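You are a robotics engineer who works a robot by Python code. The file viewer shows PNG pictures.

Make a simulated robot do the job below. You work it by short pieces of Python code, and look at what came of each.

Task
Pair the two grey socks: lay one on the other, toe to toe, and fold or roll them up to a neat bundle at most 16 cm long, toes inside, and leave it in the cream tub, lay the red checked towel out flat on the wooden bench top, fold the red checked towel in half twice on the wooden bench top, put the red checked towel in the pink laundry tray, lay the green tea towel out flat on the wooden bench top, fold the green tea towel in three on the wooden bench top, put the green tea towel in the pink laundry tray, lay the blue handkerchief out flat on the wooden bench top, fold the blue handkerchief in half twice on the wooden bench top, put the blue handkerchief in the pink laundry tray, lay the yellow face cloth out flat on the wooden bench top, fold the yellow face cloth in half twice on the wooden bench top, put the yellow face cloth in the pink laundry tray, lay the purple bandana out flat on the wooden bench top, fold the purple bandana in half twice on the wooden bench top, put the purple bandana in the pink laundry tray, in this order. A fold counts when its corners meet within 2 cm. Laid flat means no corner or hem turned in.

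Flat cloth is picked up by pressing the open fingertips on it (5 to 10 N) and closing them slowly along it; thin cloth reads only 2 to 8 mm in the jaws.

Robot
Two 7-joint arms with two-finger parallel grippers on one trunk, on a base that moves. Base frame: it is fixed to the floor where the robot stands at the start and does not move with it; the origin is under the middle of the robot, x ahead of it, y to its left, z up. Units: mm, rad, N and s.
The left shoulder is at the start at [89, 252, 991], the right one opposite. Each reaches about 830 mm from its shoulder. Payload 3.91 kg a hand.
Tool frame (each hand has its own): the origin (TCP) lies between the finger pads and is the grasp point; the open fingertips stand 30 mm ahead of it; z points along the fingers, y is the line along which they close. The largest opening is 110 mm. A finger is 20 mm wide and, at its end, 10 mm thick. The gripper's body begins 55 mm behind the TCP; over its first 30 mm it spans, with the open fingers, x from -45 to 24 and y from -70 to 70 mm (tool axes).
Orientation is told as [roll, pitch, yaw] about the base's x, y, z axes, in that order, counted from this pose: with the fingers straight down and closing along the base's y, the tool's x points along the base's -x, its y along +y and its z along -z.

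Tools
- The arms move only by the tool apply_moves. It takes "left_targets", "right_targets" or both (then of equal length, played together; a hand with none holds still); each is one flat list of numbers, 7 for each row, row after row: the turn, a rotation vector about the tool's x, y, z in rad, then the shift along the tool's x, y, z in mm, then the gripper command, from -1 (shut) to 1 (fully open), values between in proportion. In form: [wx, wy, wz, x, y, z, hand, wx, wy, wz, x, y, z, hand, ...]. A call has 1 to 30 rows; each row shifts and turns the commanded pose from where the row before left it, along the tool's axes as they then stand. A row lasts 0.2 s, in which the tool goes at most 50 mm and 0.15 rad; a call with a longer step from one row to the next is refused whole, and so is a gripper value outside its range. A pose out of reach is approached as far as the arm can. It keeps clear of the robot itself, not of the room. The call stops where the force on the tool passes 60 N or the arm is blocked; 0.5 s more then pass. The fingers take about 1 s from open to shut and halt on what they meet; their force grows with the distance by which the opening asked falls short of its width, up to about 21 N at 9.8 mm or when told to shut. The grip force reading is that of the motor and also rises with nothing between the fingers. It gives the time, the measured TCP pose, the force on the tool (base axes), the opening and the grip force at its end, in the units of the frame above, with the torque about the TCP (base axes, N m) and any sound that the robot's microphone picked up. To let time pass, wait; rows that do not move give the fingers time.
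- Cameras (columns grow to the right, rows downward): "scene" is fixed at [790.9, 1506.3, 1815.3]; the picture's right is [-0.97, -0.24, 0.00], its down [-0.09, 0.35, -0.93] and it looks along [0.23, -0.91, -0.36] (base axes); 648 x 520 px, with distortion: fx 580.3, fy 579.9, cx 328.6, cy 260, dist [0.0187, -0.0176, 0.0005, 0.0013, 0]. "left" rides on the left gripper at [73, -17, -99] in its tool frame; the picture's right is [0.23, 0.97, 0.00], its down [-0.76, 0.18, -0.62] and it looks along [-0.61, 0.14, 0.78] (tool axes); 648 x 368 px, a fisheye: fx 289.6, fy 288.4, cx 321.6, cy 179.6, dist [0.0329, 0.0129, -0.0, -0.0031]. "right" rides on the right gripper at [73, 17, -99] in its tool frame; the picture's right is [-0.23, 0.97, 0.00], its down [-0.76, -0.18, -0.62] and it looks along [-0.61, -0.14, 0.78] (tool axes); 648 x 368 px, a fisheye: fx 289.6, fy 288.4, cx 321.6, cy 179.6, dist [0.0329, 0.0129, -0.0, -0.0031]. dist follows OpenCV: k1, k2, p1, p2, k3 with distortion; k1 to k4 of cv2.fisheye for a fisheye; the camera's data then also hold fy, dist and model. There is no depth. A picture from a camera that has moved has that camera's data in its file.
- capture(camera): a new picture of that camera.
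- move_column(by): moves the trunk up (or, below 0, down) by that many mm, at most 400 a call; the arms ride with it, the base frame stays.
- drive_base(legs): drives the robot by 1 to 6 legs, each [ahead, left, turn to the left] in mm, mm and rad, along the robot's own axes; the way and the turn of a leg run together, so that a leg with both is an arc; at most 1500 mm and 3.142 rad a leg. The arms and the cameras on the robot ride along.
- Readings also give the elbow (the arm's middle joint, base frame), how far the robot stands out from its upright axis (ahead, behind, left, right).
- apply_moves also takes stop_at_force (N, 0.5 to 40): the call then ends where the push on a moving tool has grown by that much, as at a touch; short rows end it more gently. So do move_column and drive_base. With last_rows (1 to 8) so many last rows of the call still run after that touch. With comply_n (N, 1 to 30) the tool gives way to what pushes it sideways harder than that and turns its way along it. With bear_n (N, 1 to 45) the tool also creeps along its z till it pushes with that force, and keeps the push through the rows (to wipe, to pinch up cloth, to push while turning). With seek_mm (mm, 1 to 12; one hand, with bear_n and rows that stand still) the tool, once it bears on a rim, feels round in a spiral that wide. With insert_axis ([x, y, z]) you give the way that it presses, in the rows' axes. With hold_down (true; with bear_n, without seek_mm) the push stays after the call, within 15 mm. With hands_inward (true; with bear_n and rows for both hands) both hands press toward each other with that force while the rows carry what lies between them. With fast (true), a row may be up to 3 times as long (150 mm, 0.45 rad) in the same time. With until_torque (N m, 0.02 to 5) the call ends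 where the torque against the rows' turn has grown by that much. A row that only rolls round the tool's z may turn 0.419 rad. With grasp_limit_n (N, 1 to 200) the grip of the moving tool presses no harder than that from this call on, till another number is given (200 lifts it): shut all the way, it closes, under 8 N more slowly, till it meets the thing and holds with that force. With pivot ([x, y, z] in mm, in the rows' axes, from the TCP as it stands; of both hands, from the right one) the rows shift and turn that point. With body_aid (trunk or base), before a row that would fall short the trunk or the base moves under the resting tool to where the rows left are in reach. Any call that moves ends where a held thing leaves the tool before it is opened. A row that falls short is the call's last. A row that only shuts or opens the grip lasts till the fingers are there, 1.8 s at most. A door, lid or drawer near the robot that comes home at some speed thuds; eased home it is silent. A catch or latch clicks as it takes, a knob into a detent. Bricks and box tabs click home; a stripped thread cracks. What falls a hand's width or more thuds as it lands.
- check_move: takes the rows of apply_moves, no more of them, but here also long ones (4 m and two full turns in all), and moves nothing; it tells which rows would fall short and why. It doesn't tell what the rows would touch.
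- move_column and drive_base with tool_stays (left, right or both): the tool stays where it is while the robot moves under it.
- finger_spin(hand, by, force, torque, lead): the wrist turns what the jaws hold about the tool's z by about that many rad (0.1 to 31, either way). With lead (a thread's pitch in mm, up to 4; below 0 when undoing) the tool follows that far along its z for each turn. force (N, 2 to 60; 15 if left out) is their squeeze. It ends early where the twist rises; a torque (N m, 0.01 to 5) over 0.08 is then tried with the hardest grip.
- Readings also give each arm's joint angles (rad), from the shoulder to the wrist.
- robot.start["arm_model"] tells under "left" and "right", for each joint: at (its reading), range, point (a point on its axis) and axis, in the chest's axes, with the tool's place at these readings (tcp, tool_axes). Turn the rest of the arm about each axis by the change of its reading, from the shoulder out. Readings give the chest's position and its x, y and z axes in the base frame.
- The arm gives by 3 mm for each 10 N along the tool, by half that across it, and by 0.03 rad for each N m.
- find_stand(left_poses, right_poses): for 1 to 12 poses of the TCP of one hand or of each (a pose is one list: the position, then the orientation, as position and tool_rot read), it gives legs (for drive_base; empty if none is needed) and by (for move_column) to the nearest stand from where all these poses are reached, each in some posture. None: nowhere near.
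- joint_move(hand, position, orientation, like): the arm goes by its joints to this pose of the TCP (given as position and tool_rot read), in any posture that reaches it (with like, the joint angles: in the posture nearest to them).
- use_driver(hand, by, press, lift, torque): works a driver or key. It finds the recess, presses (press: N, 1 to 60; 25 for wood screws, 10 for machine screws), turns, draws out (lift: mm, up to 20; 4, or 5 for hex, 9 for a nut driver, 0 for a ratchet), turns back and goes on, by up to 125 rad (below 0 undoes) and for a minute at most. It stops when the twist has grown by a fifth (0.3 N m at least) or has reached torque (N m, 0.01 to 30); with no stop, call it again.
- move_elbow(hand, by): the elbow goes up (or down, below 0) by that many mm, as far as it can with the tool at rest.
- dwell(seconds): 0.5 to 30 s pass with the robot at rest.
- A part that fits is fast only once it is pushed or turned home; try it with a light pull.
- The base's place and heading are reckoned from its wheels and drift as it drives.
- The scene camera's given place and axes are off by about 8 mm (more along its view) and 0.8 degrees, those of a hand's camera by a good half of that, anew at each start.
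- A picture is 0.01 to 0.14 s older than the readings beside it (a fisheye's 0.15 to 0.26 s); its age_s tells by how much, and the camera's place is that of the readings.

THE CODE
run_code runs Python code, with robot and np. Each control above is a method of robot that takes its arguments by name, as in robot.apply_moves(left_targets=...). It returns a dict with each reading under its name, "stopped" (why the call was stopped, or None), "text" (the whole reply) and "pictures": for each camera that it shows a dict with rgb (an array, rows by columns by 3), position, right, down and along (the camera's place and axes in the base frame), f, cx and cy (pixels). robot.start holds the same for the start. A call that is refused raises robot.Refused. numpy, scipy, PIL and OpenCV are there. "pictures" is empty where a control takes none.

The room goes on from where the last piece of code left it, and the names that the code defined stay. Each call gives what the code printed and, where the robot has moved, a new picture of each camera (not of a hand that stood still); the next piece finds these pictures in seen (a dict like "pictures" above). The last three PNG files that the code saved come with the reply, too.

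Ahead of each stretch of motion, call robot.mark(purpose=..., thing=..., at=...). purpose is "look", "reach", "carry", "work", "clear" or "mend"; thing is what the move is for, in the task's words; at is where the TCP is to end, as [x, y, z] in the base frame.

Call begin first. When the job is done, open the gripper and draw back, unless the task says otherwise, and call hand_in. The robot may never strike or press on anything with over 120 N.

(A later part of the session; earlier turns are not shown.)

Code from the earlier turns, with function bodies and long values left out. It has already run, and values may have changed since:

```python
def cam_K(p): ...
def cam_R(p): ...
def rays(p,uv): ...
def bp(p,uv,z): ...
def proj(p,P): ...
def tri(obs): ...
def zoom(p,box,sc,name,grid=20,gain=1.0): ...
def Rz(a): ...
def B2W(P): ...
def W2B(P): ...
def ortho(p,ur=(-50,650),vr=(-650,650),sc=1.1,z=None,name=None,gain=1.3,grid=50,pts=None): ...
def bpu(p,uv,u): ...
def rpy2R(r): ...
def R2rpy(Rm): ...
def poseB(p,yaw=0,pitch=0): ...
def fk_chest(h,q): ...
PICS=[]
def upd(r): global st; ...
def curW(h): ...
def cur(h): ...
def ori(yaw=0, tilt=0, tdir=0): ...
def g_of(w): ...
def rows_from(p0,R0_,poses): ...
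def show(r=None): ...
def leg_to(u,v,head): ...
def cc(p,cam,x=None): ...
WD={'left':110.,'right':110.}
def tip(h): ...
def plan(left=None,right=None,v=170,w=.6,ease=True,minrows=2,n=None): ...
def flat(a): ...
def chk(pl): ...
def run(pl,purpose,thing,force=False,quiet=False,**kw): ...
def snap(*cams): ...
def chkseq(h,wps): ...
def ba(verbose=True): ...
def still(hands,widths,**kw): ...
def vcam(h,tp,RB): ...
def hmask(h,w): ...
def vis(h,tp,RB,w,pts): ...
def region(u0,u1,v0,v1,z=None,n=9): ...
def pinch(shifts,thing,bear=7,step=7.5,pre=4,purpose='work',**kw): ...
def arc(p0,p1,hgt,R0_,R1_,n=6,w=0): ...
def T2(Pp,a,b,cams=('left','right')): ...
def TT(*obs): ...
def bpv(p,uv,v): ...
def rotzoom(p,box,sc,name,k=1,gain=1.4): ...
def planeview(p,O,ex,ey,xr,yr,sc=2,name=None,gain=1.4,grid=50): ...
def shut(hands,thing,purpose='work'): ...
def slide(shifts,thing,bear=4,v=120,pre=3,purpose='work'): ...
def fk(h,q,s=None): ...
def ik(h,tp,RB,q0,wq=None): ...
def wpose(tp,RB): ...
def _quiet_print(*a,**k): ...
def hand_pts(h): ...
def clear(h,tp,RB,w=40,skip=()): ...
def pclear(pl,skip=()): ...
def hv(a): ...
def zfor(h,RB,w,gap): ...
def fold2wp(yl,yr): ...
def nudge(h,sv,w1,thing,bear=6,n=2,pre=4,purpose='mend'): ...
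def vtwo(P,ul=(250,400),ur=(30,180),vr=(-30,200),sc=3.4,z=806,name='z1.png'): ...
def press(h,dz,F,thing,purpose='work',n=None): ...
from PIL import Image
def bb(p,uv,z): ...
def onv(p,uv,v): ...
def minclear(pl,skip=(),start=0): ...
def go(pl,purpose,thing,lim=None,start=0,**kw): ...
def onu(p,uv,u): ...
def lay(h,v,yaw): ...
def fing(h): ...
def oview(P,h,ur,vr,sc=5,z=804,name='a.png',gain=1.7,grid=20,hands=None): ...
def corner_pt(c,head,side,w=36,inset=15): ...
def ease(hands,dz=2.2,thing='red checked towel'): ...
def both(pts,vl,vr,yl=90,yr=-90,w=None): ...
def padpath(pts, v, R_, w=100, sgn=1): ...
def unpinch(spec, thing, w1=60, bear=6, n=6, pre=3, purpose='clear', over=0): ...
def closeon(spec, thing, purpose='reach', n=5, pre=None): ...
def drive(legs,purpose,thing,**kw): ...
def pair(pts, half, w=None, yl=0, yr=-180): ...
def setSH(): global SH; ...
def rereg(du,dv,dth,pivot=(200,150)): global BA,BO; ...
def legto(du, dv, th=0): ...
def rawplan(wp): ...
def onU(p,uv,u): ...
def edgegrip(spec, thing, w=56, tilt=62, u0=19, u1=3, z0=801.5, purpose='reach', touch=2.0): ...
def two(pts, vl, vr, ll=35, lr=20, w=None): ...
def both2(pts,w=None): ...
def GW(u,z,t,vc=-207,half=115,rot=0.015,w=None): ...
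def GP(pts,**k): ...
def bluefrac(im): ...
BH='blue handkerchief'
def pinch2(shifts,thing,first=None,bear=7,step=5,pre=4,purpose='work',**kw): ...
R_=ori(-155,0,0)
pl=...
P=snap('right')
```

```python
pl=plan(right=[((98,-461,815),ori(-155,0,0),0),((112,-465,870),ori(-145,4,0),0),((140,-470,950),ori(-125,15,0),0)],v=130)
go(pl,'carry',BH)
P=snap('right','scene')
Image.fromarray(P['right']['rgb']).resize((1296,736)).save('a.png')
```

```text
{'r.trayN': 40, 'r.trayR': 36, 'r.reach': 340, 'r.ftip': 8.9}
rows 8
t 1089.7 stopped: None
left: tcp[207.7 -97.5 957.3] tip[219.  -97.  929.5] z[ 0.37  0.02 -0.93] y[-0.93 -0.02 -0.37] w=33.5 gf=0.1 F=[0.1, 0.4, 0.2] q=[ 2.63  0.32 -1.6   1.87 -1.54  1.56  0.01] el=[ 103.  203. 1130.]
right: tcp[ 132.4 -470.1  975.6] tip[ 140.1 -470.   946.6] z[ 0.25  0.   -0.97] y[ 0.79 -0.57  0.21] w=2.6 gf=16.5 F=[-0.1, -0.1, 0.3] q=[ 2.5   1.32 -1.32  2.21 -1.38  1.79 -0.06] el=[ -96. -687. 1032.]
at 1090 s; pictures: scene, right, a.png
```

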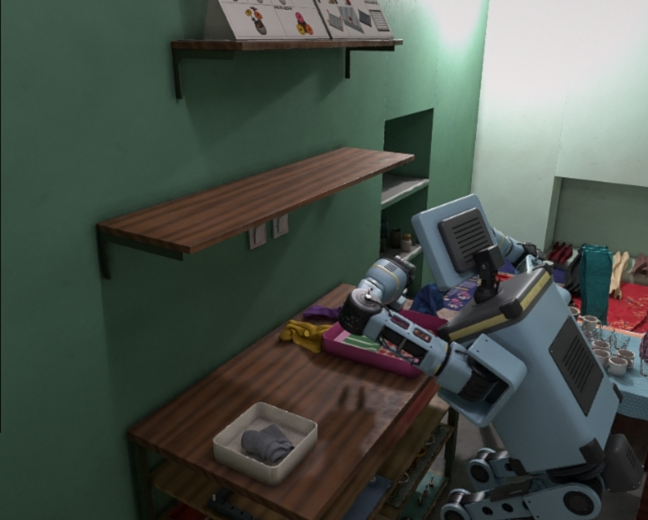

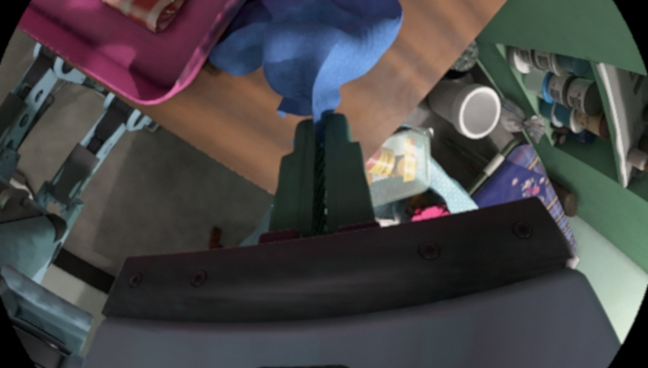

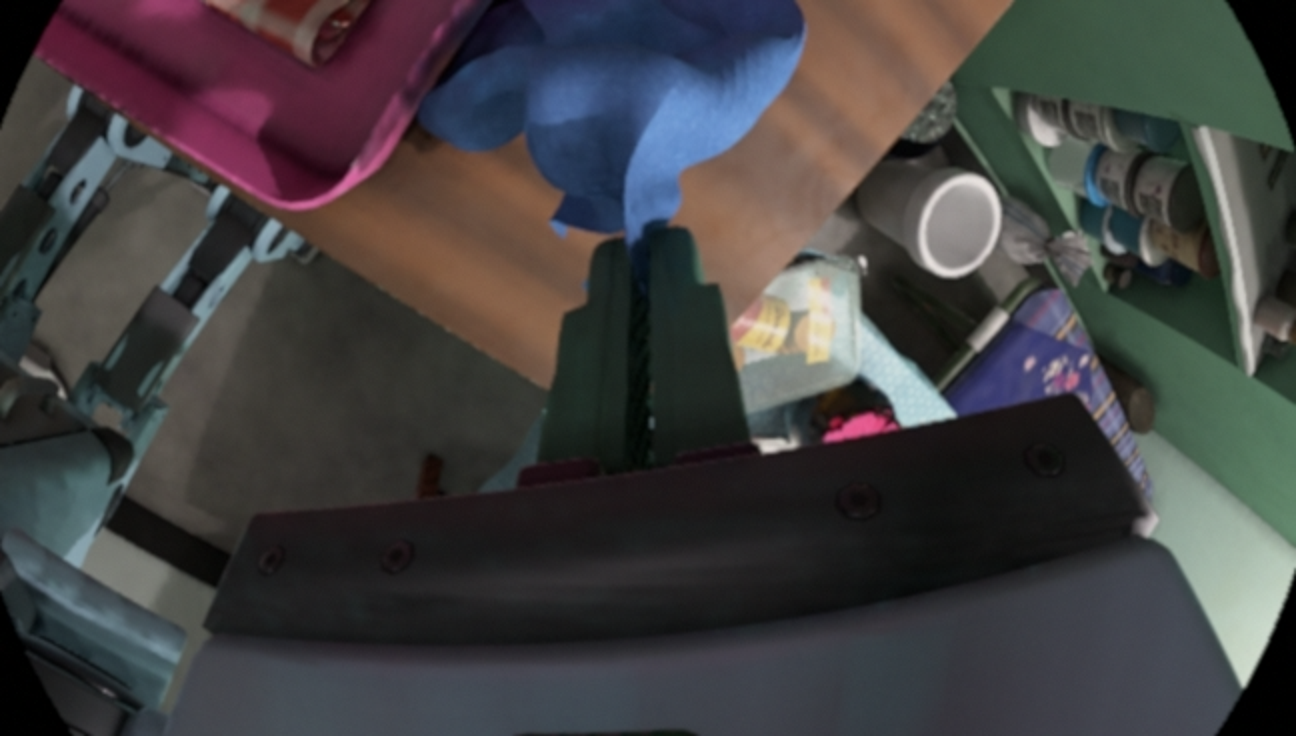

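```python
pl=plan(right=[((190,-462,1080),ori(-105,35,0),0),((225,-440,1215),ori(-90,62,0),0)],v=190,w=.7)
print(chk(pl))
go(pl,'carry',BH)
P=snap('right','scene')
Image.fromarray(P['right']['rgb']).resize((1296,736)).save('a.png')
zoom(P['scene'],(330,150,510,340),5,'c.png',gain=1.3)
```

```text
every row is in reach
{'r.reach': 402}
rows 10
t 1092.4 stopped: None
left: tcp[207.7 -97.5 957.3] tip[219.  -97.  929.5] z[ 0.37  0.02 -0.93] y[-0.93 -0.02 -0.37] w=33.5 gf=0.0 F=[1.0, -0.7, 0.6] q=[ 2.63  0.32 -1.6   1.87 -1.53  1.56  0.01] el=[ 103.  203. 1130.]
right: tcp[ 198.  -441.1 1228.4] tip[ 224.5 -441.  1214.2] z[ 0.88  0.   -0.47] y[0.47 0.   0.88] w=2.6 gf=16.7 F=[0.1, -0.1, 0.6] q=[ 2.74  1.05 -1.06  1.97 -1.79  1.7  -0.74] el=[ -48. -644. 1103.]
at 1093 s; pictures: scene, right, a.png, c.png
```

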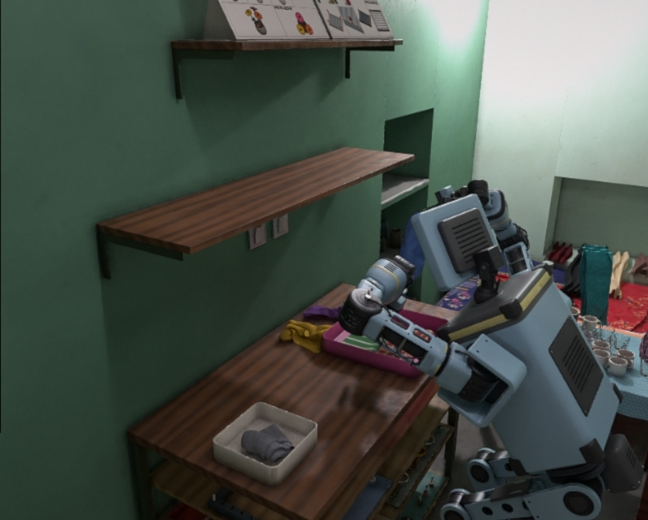

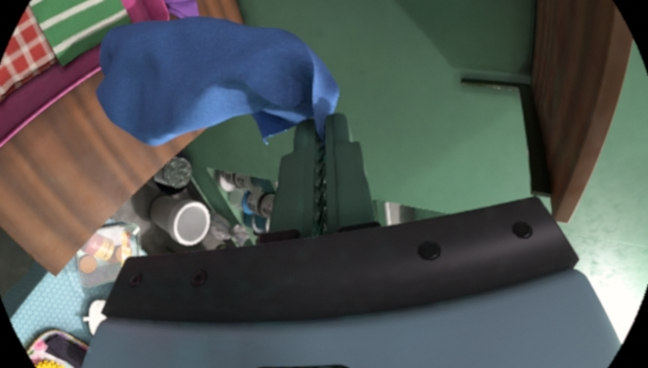

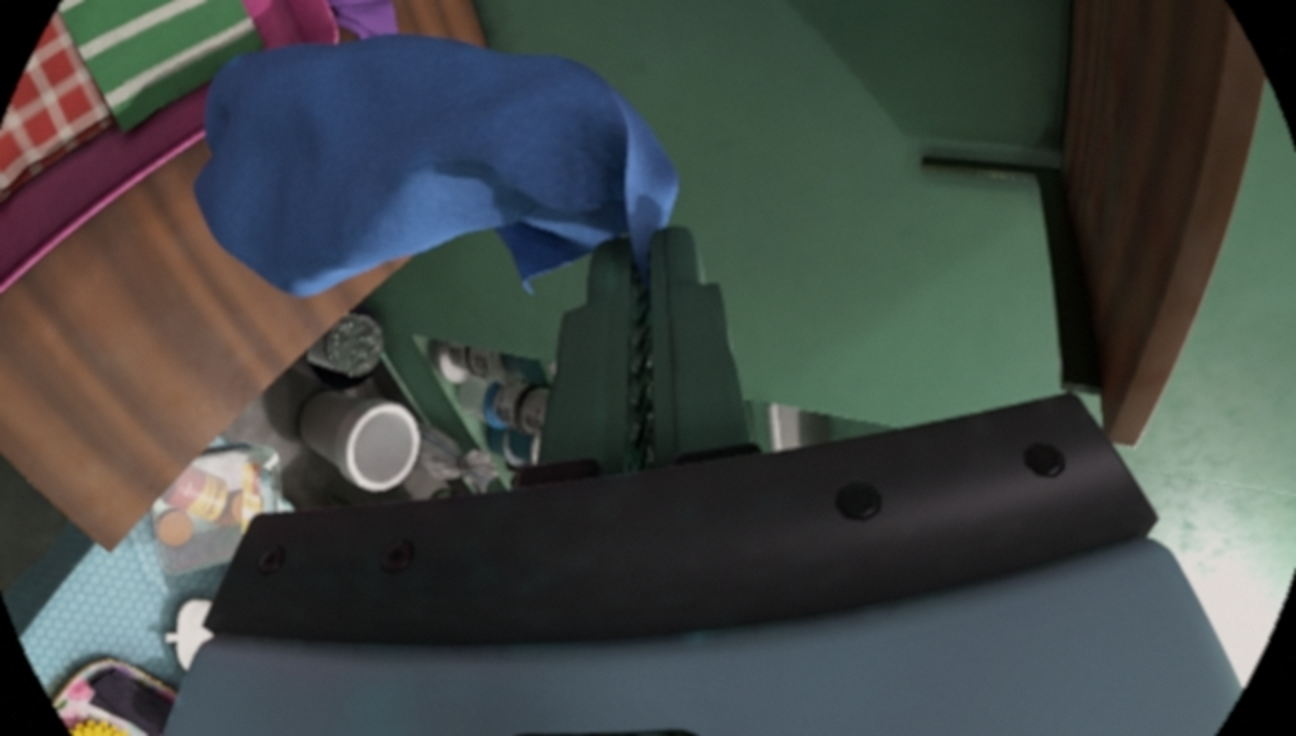

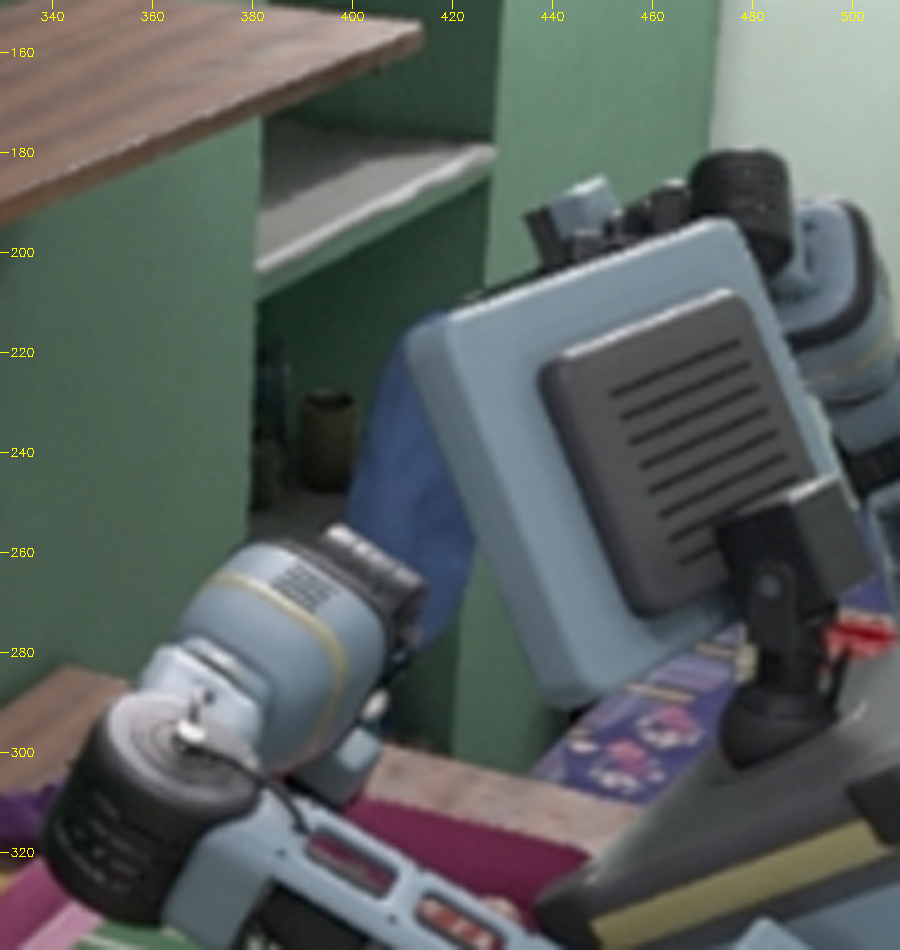

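```python
lg=legto(-290,0);print(lg)
drive([lg],'carry',BH)
P=snap()
Image.fromarray(P['left']['rgb']).resize((1296,736)).save('a.png')
zoom(P['scene'],(400,170,600,400),4,'c.png',gain=1.3)
```

```text
[-290.5, 265.3, 0.018]
base offset [-296.5   -3. ] heading 0.02 dz 2
t 1096.2 stopped: None
left: tcp[-87.6 183.9 957.8] tip[-76.4 184.7 930. ] z[ 0.37  0.03 -0.93] y[-0.93 -0.05 -0.37] w=33.5 gf=0.1 F=[0.4, 0.1, -0.8] q=[ 2.63  0.32 -1.6   1.87 -1.53  1.56  0.01] el=[-203.  485. 1128.]
right: tcp[ -85.  -158.2 1228.2] tip[ -58.6 -157.2 1214. ] z[ 0.88  0.03 -0.47] y[0.47 0.02 0.88] w=2.6 gf=16.6 F=[0.0, -0.1, 0.4] q=[ 2.74  1.05 -1.06  1.97 -1.79  1.7  -0.74] el=[-324. -375. 1104.]
at 1097 s; pictures: scene, right, left, a.png, c.png
```

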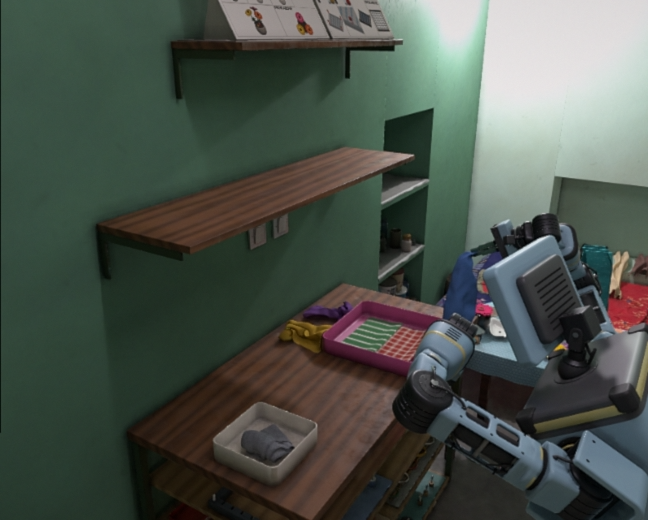

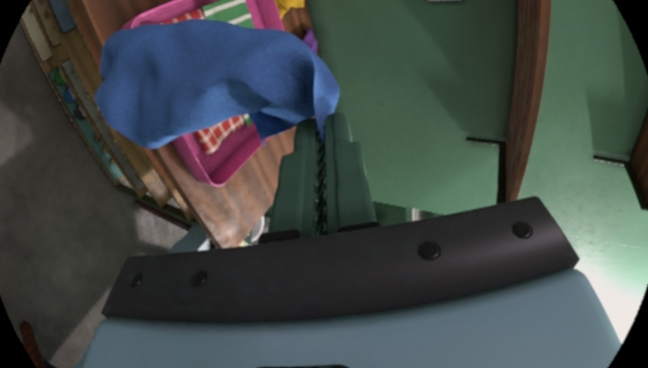

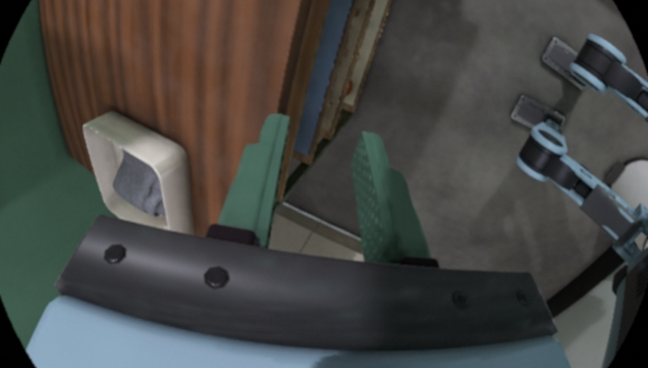

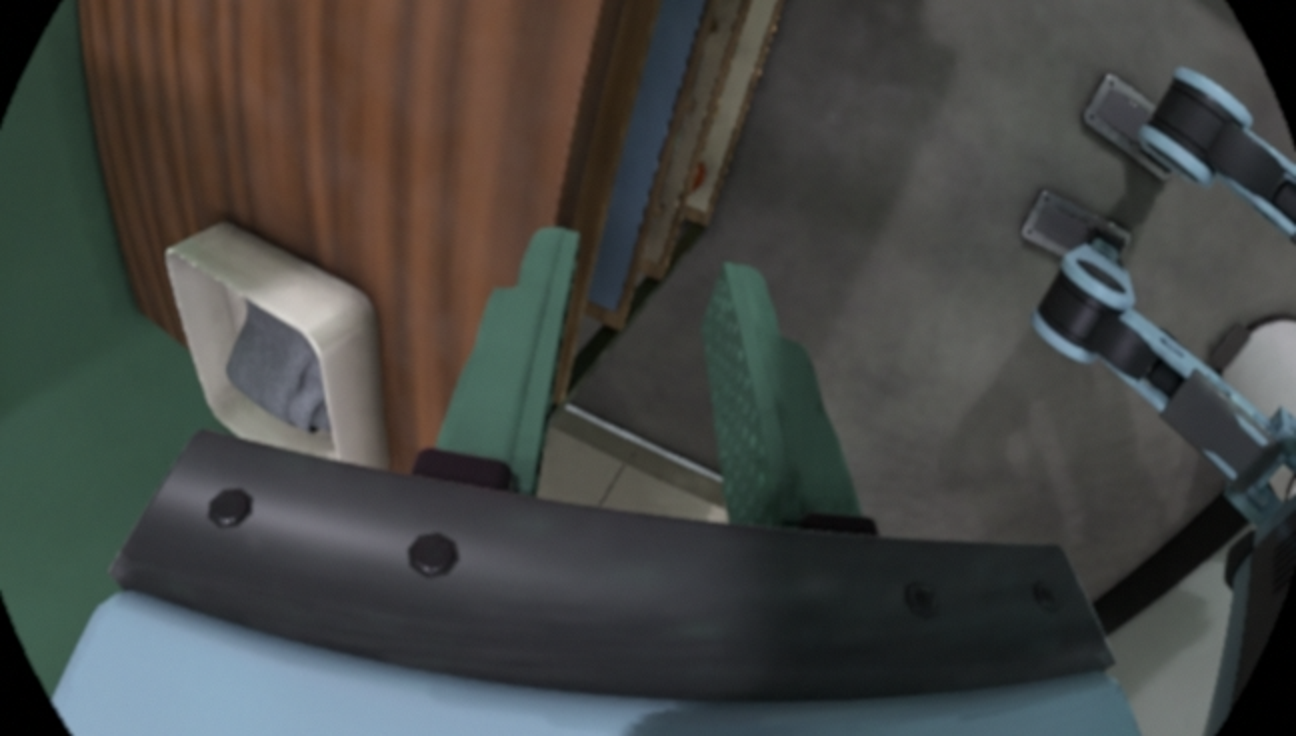

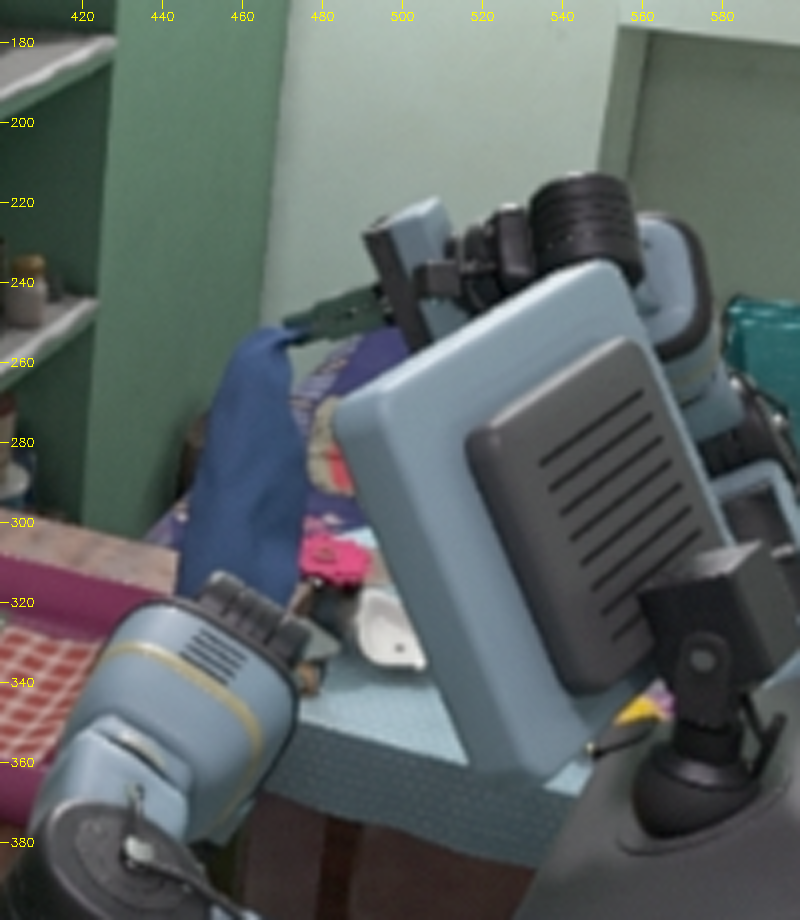

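```python
pl=plan(right=[((-50,-40,1180),ori(-90,56,0),0),((-40,110,1110),ori(-90,50,0),0)],left=[((-75,235,880),ori(90,42,0),45),((-70,270,820),ori(90,60,0),56)],v=170)
print(chk(pl))
go(pl,'carry',BH,lim=dict(ftip=-40))
P=snap()
Image.fromarray(P['right']['rgb']).resize((1296,736)).save('a.png')
zoom(P['scene'],(340,260,540,460),5,'c.png',gain=1.5)
```

```text
every row is in reach
{'l.reach': 414, 'l.ftip': -13.9, 'r.reach': 431}
rows 10
t 1101.1 stopped: None
left: tcp[-95.7 270.2 835.3] tip[-69.7 270.1 820.2] z[ 0.86 -0.   -0.5 ] y[-0.5   0.   -0.86] w=55.9 gf=0.0 F=[-0.3, 0.7, -0.1] q=[ 2.44  0.52 -2.05  2.44 -2.68  1.62  0.49] el=[-202.  548. 1050.]
right: tcp[ -64.1  108.3 1129.5] tip[ -41.2  108.2 1110.2] z[ 0.76 -0.01 -0.64] y[0.64 0.   0.76] w=2.6 gf=16.8 F=[0.6, -0.9, -0.2] q=[ 2.69  0.35 -1.27  1.85 -1.88  1.84 -0.15] el=[-203. -181. 1154.]
at 1101 s; pictures: scene, right, left, a.png, c.png
```

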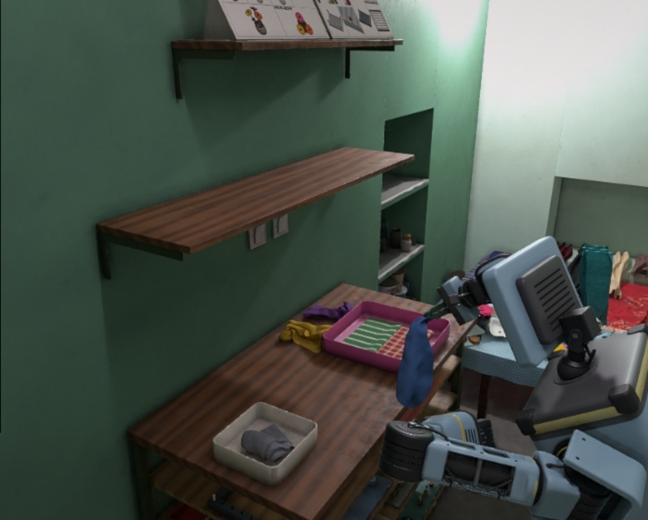

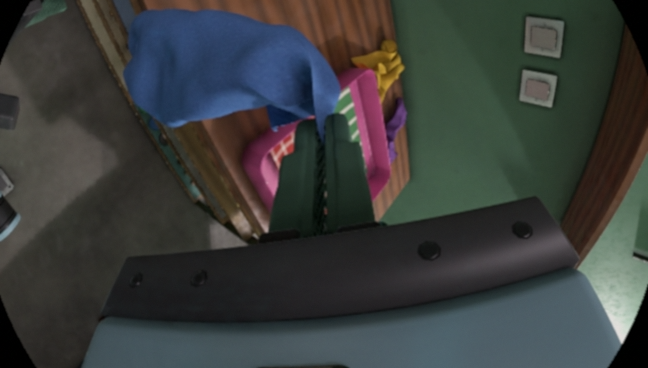

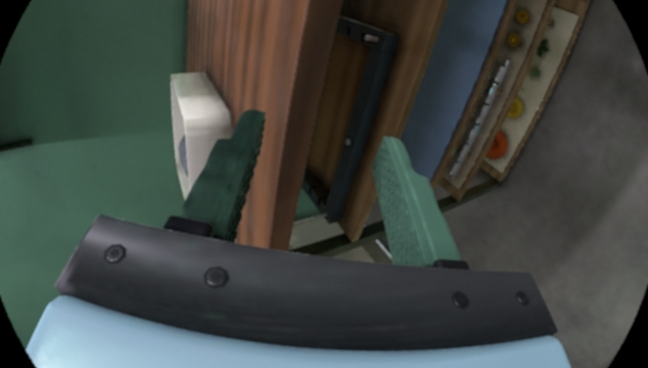

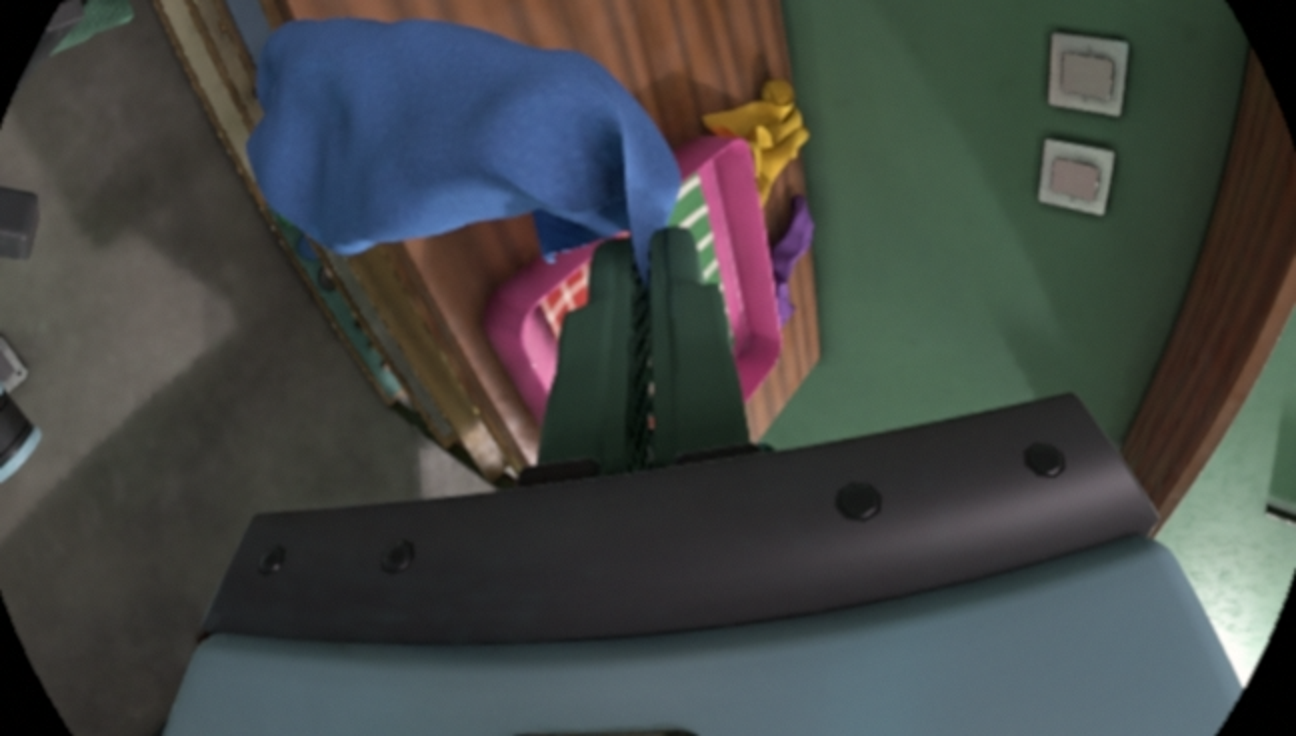

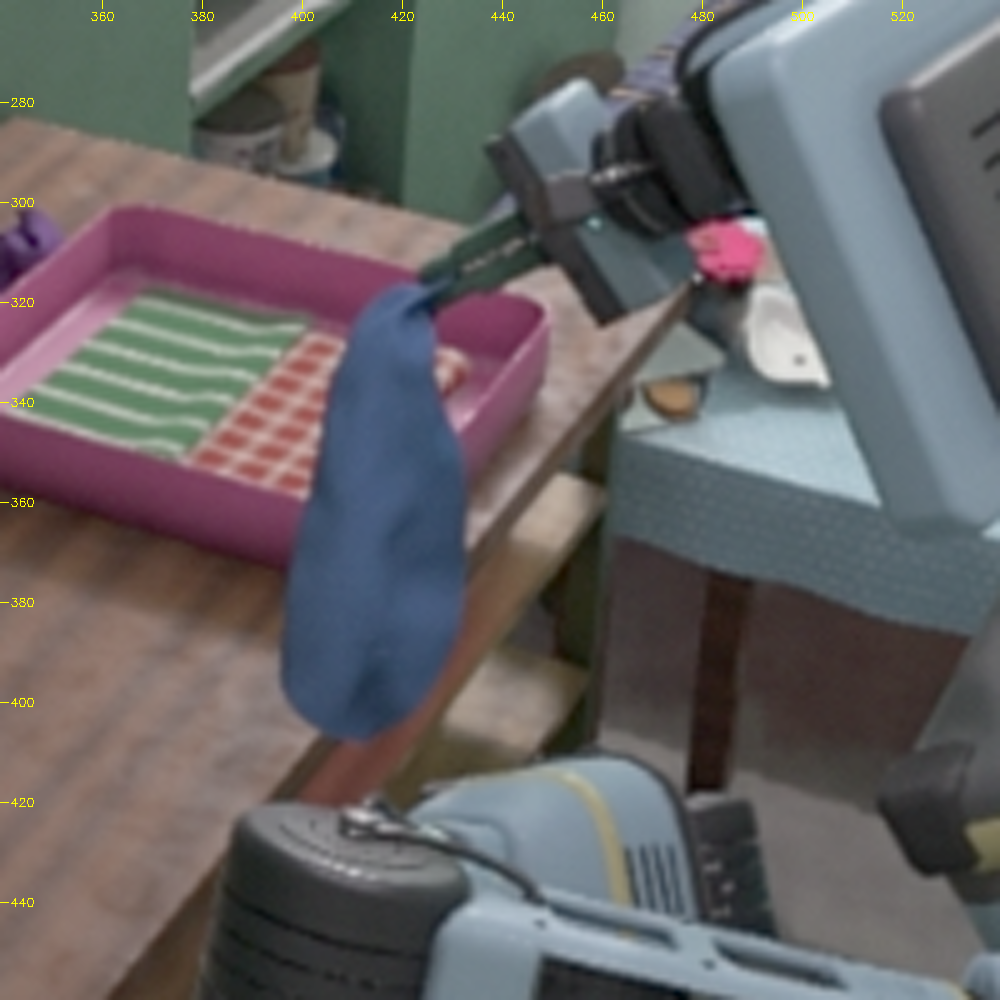

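```python
s_=cc(P['scene'],'scene')
print(onv(s_,(425,317),108),onv(s_,(410,407),108),onv(s_,(396,392),108),onv(s_,(433,370),108))
zoom(P['scene'],(380,300,450,420),9,'a.png',gain=1.8,grid=10)
zoom(P['right'],(110,0,360,150),5,'b.png',gain=1.8)
zoom(PICS[-2][0]['right'],(80,0,360,170),4,'c.png',gain=1.8)
```

```text
[ -42.  108. 1122.] [-17. 108. 833.] [ 27. 108. 868.] [-75. 108. 971.]
at 1101 s; pictures: a.png, b.png, c.png
```

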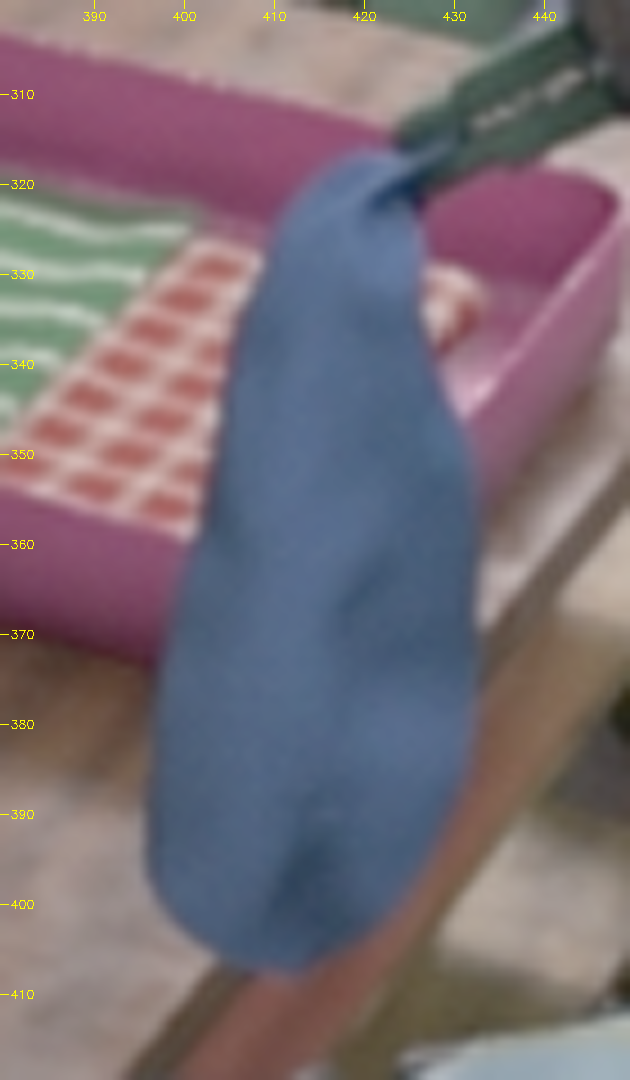

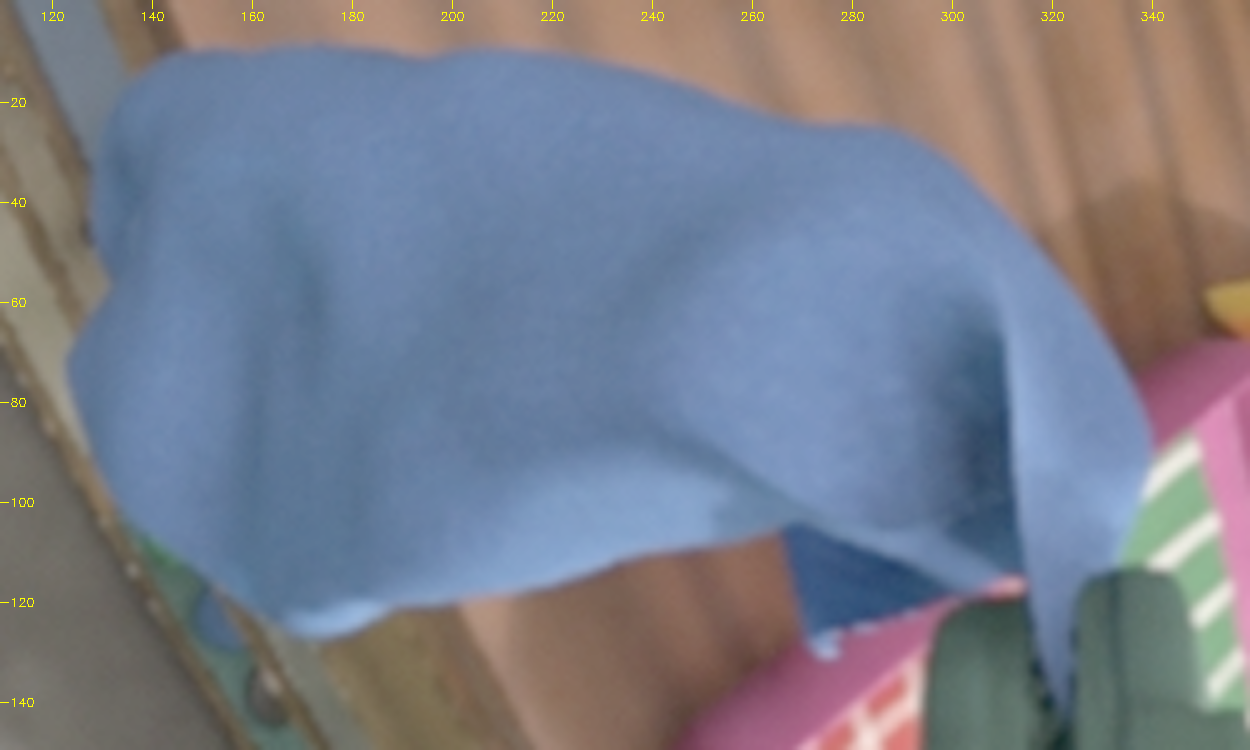

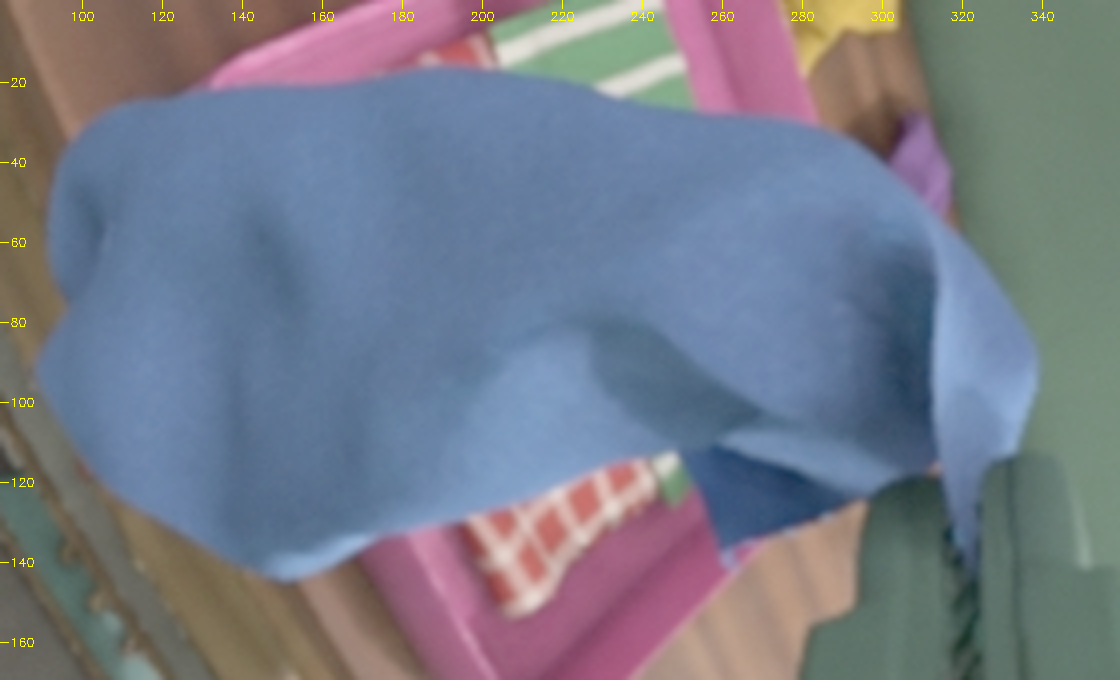

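```python
R_=ori(-90,50,0)
pl=plan(right=[((10,110,1170),R_,0),((80,110,1240),R_,0)],v=190);print(chk(pl))
go(pl,'work',BH)
def shake(h,amp=90,n=2,thing=BH,vec=(0,0,-1)):
    d=cur(h)[1].T@np.array(vec,float)*amp;g=g_of(WD[h])
    rows=[]
    for i in range(n): rows+=[[0,0,0,*d,g],[0]*6+[g],[0,0,0,*(-d),g],[0]*6+[g]] if False else [[0,0,0,*d,g],[0,0,0,*(-d),g]]
    rows+=[[0]*6+[g]]
    robot.mark(purpose='work',thing=thing,at=flat(B2W(cur(h)[0])))
    upd(robot.apply_moves(**{h+'_targets':flat(rows)},fast=True));show()
shake('right',amp=130,n=2)
P=snap('right','scene')
Image.fromarray(P['right']['rgb']).resize((1296,736)).save('a.png')
zoom(P['scene'],(330,240,480,420),6,'c.png',gain=1.5)
```

```text
every row is in reach
{'r.reach': 591}
rows 7
t 1103.2 stopped: None
left: tcp[-95.7 270.  835.1] tip[-69.8 269.9 820. ] z[ 0.86 -0.   -0.5 ] y[-0.5   0.01 -0.86] w=55.9 gf=0.1 F=[-0.1, 0.4, -0.3] q=[ 2.44  0.52 -2.05  2.44 -2.68  1.62  0.49] el=[-202.  548. 1050.]
right: tcp[  58.5  111.4 1259.3] tip[  81.6  111.6 1240.1] z[ 0.77  0.01 -0.64] y[0.64 0.   0.77] w=2.6 gf=16.6 F=[-0.3, -0.1, -0.8] q=[ 2.83  0.09 -1.28  0.96 -1.93  1.66 -0.74] el=[-218.  -98. 1196.]
t 1105.7 stopped: None
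left: tcp[-94.6 271.  833.9] tip[-68.7 270.9 818.8] z[ 0.86 -0.   -0.5 ] y[-0.5   0.01 -0.86] w=55.9 gf=0.0 F=[-0.6, -0.3, 1.0] q=[ 2.44  0.52 -2.05  2.44 -2.68  1.62  0.49] el=[-200.  552. 1051.]
right: tcp[  60.   111.8 1256.6] tip[  83.   112.  1237.4] z[ 0.77  0.01 -0.64] y[0.64 0.   0.77] w=2.6 gf=16.3 F=[0.1, -0.6, -1.3] q=[ 2.83  0.09 -1.28  0.97 -1.93  1.65 -0.73] el=[-220.  -99. 1195.]
at 1106 s; pictures: scene, right, a.png, c.png
```

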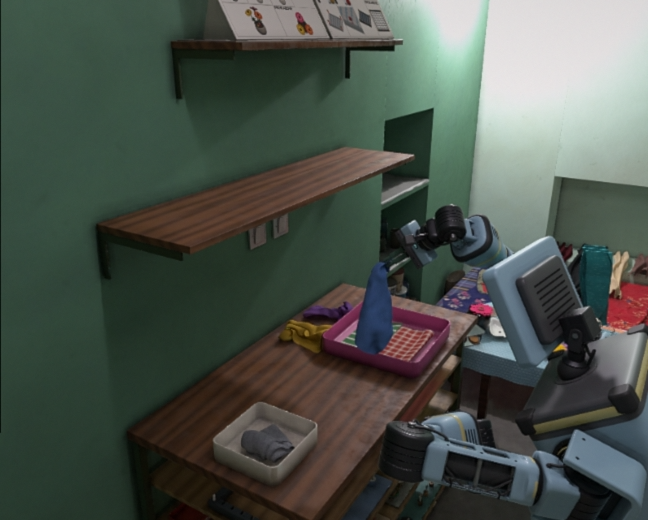

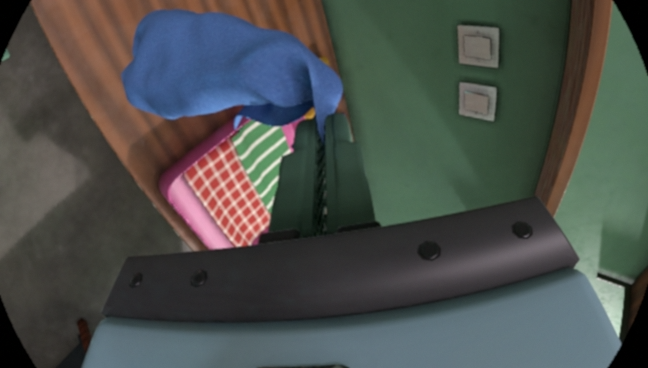

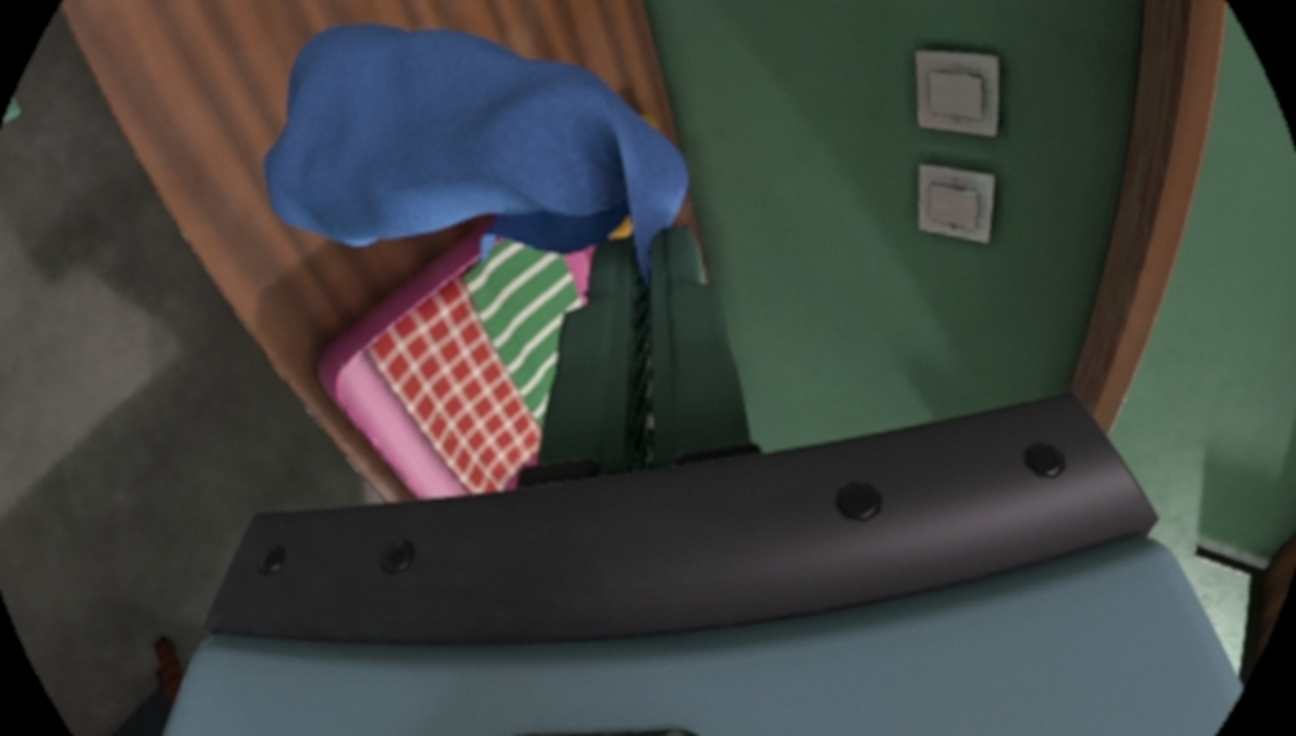

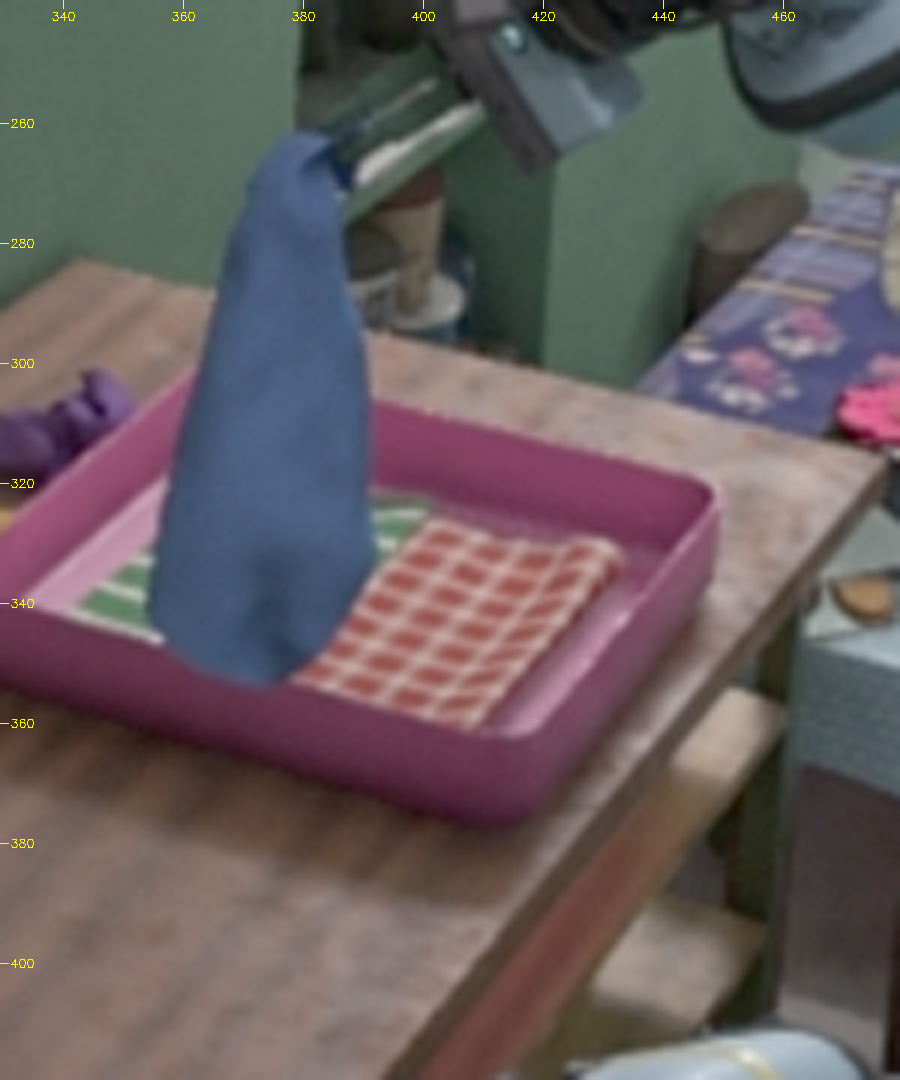

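```python
pl=plan(right=[((55,265,1125),ori(-150,55,25),0)],v=170,w=.7);print(chk(pl))
go(pl,'look',BH)
P=snap()
Image.fromarray(np.rot90(P['left']['rgb'],-1)).resize((736,1296)).save('a.png')
zoom(P['scene'],(320,290,470,470),6,'c.png',gain=1.5)
```

```text
every row is in reach
{'r.reach': 590}
rows 11
t 1110.0 stopped: None
left: tcp[-94.6 271.1 834.1] tip[-68.7 271.  819. ] z[ 0.86 -0.   -0.5 ] y[-0.5   0.   -0.86] w=55.9 gf=0.0 F=[-0.1, -0.6, -0.5] q=[ 2.44  0.52 -2.05  2.44 -2.68  1.62  0.49] el=[-203.  550. 1052.]
right: tcp[  30.8  253.7 1144.8] tip[  53.   264.1 1127.5] z[ 0.74  0.34 -0.58] y[ 0.46 -0.88  0.07] w=2.8 gf=16.0 F=[0.1, -0.2, -0.4] q=[ 2.52  0.02 -1.15  1.32 -2.11  1.45  0.78] el=[-172.  -75. 1107.]
at 1110 s; pictures: scene, right, a.png, c.png
```

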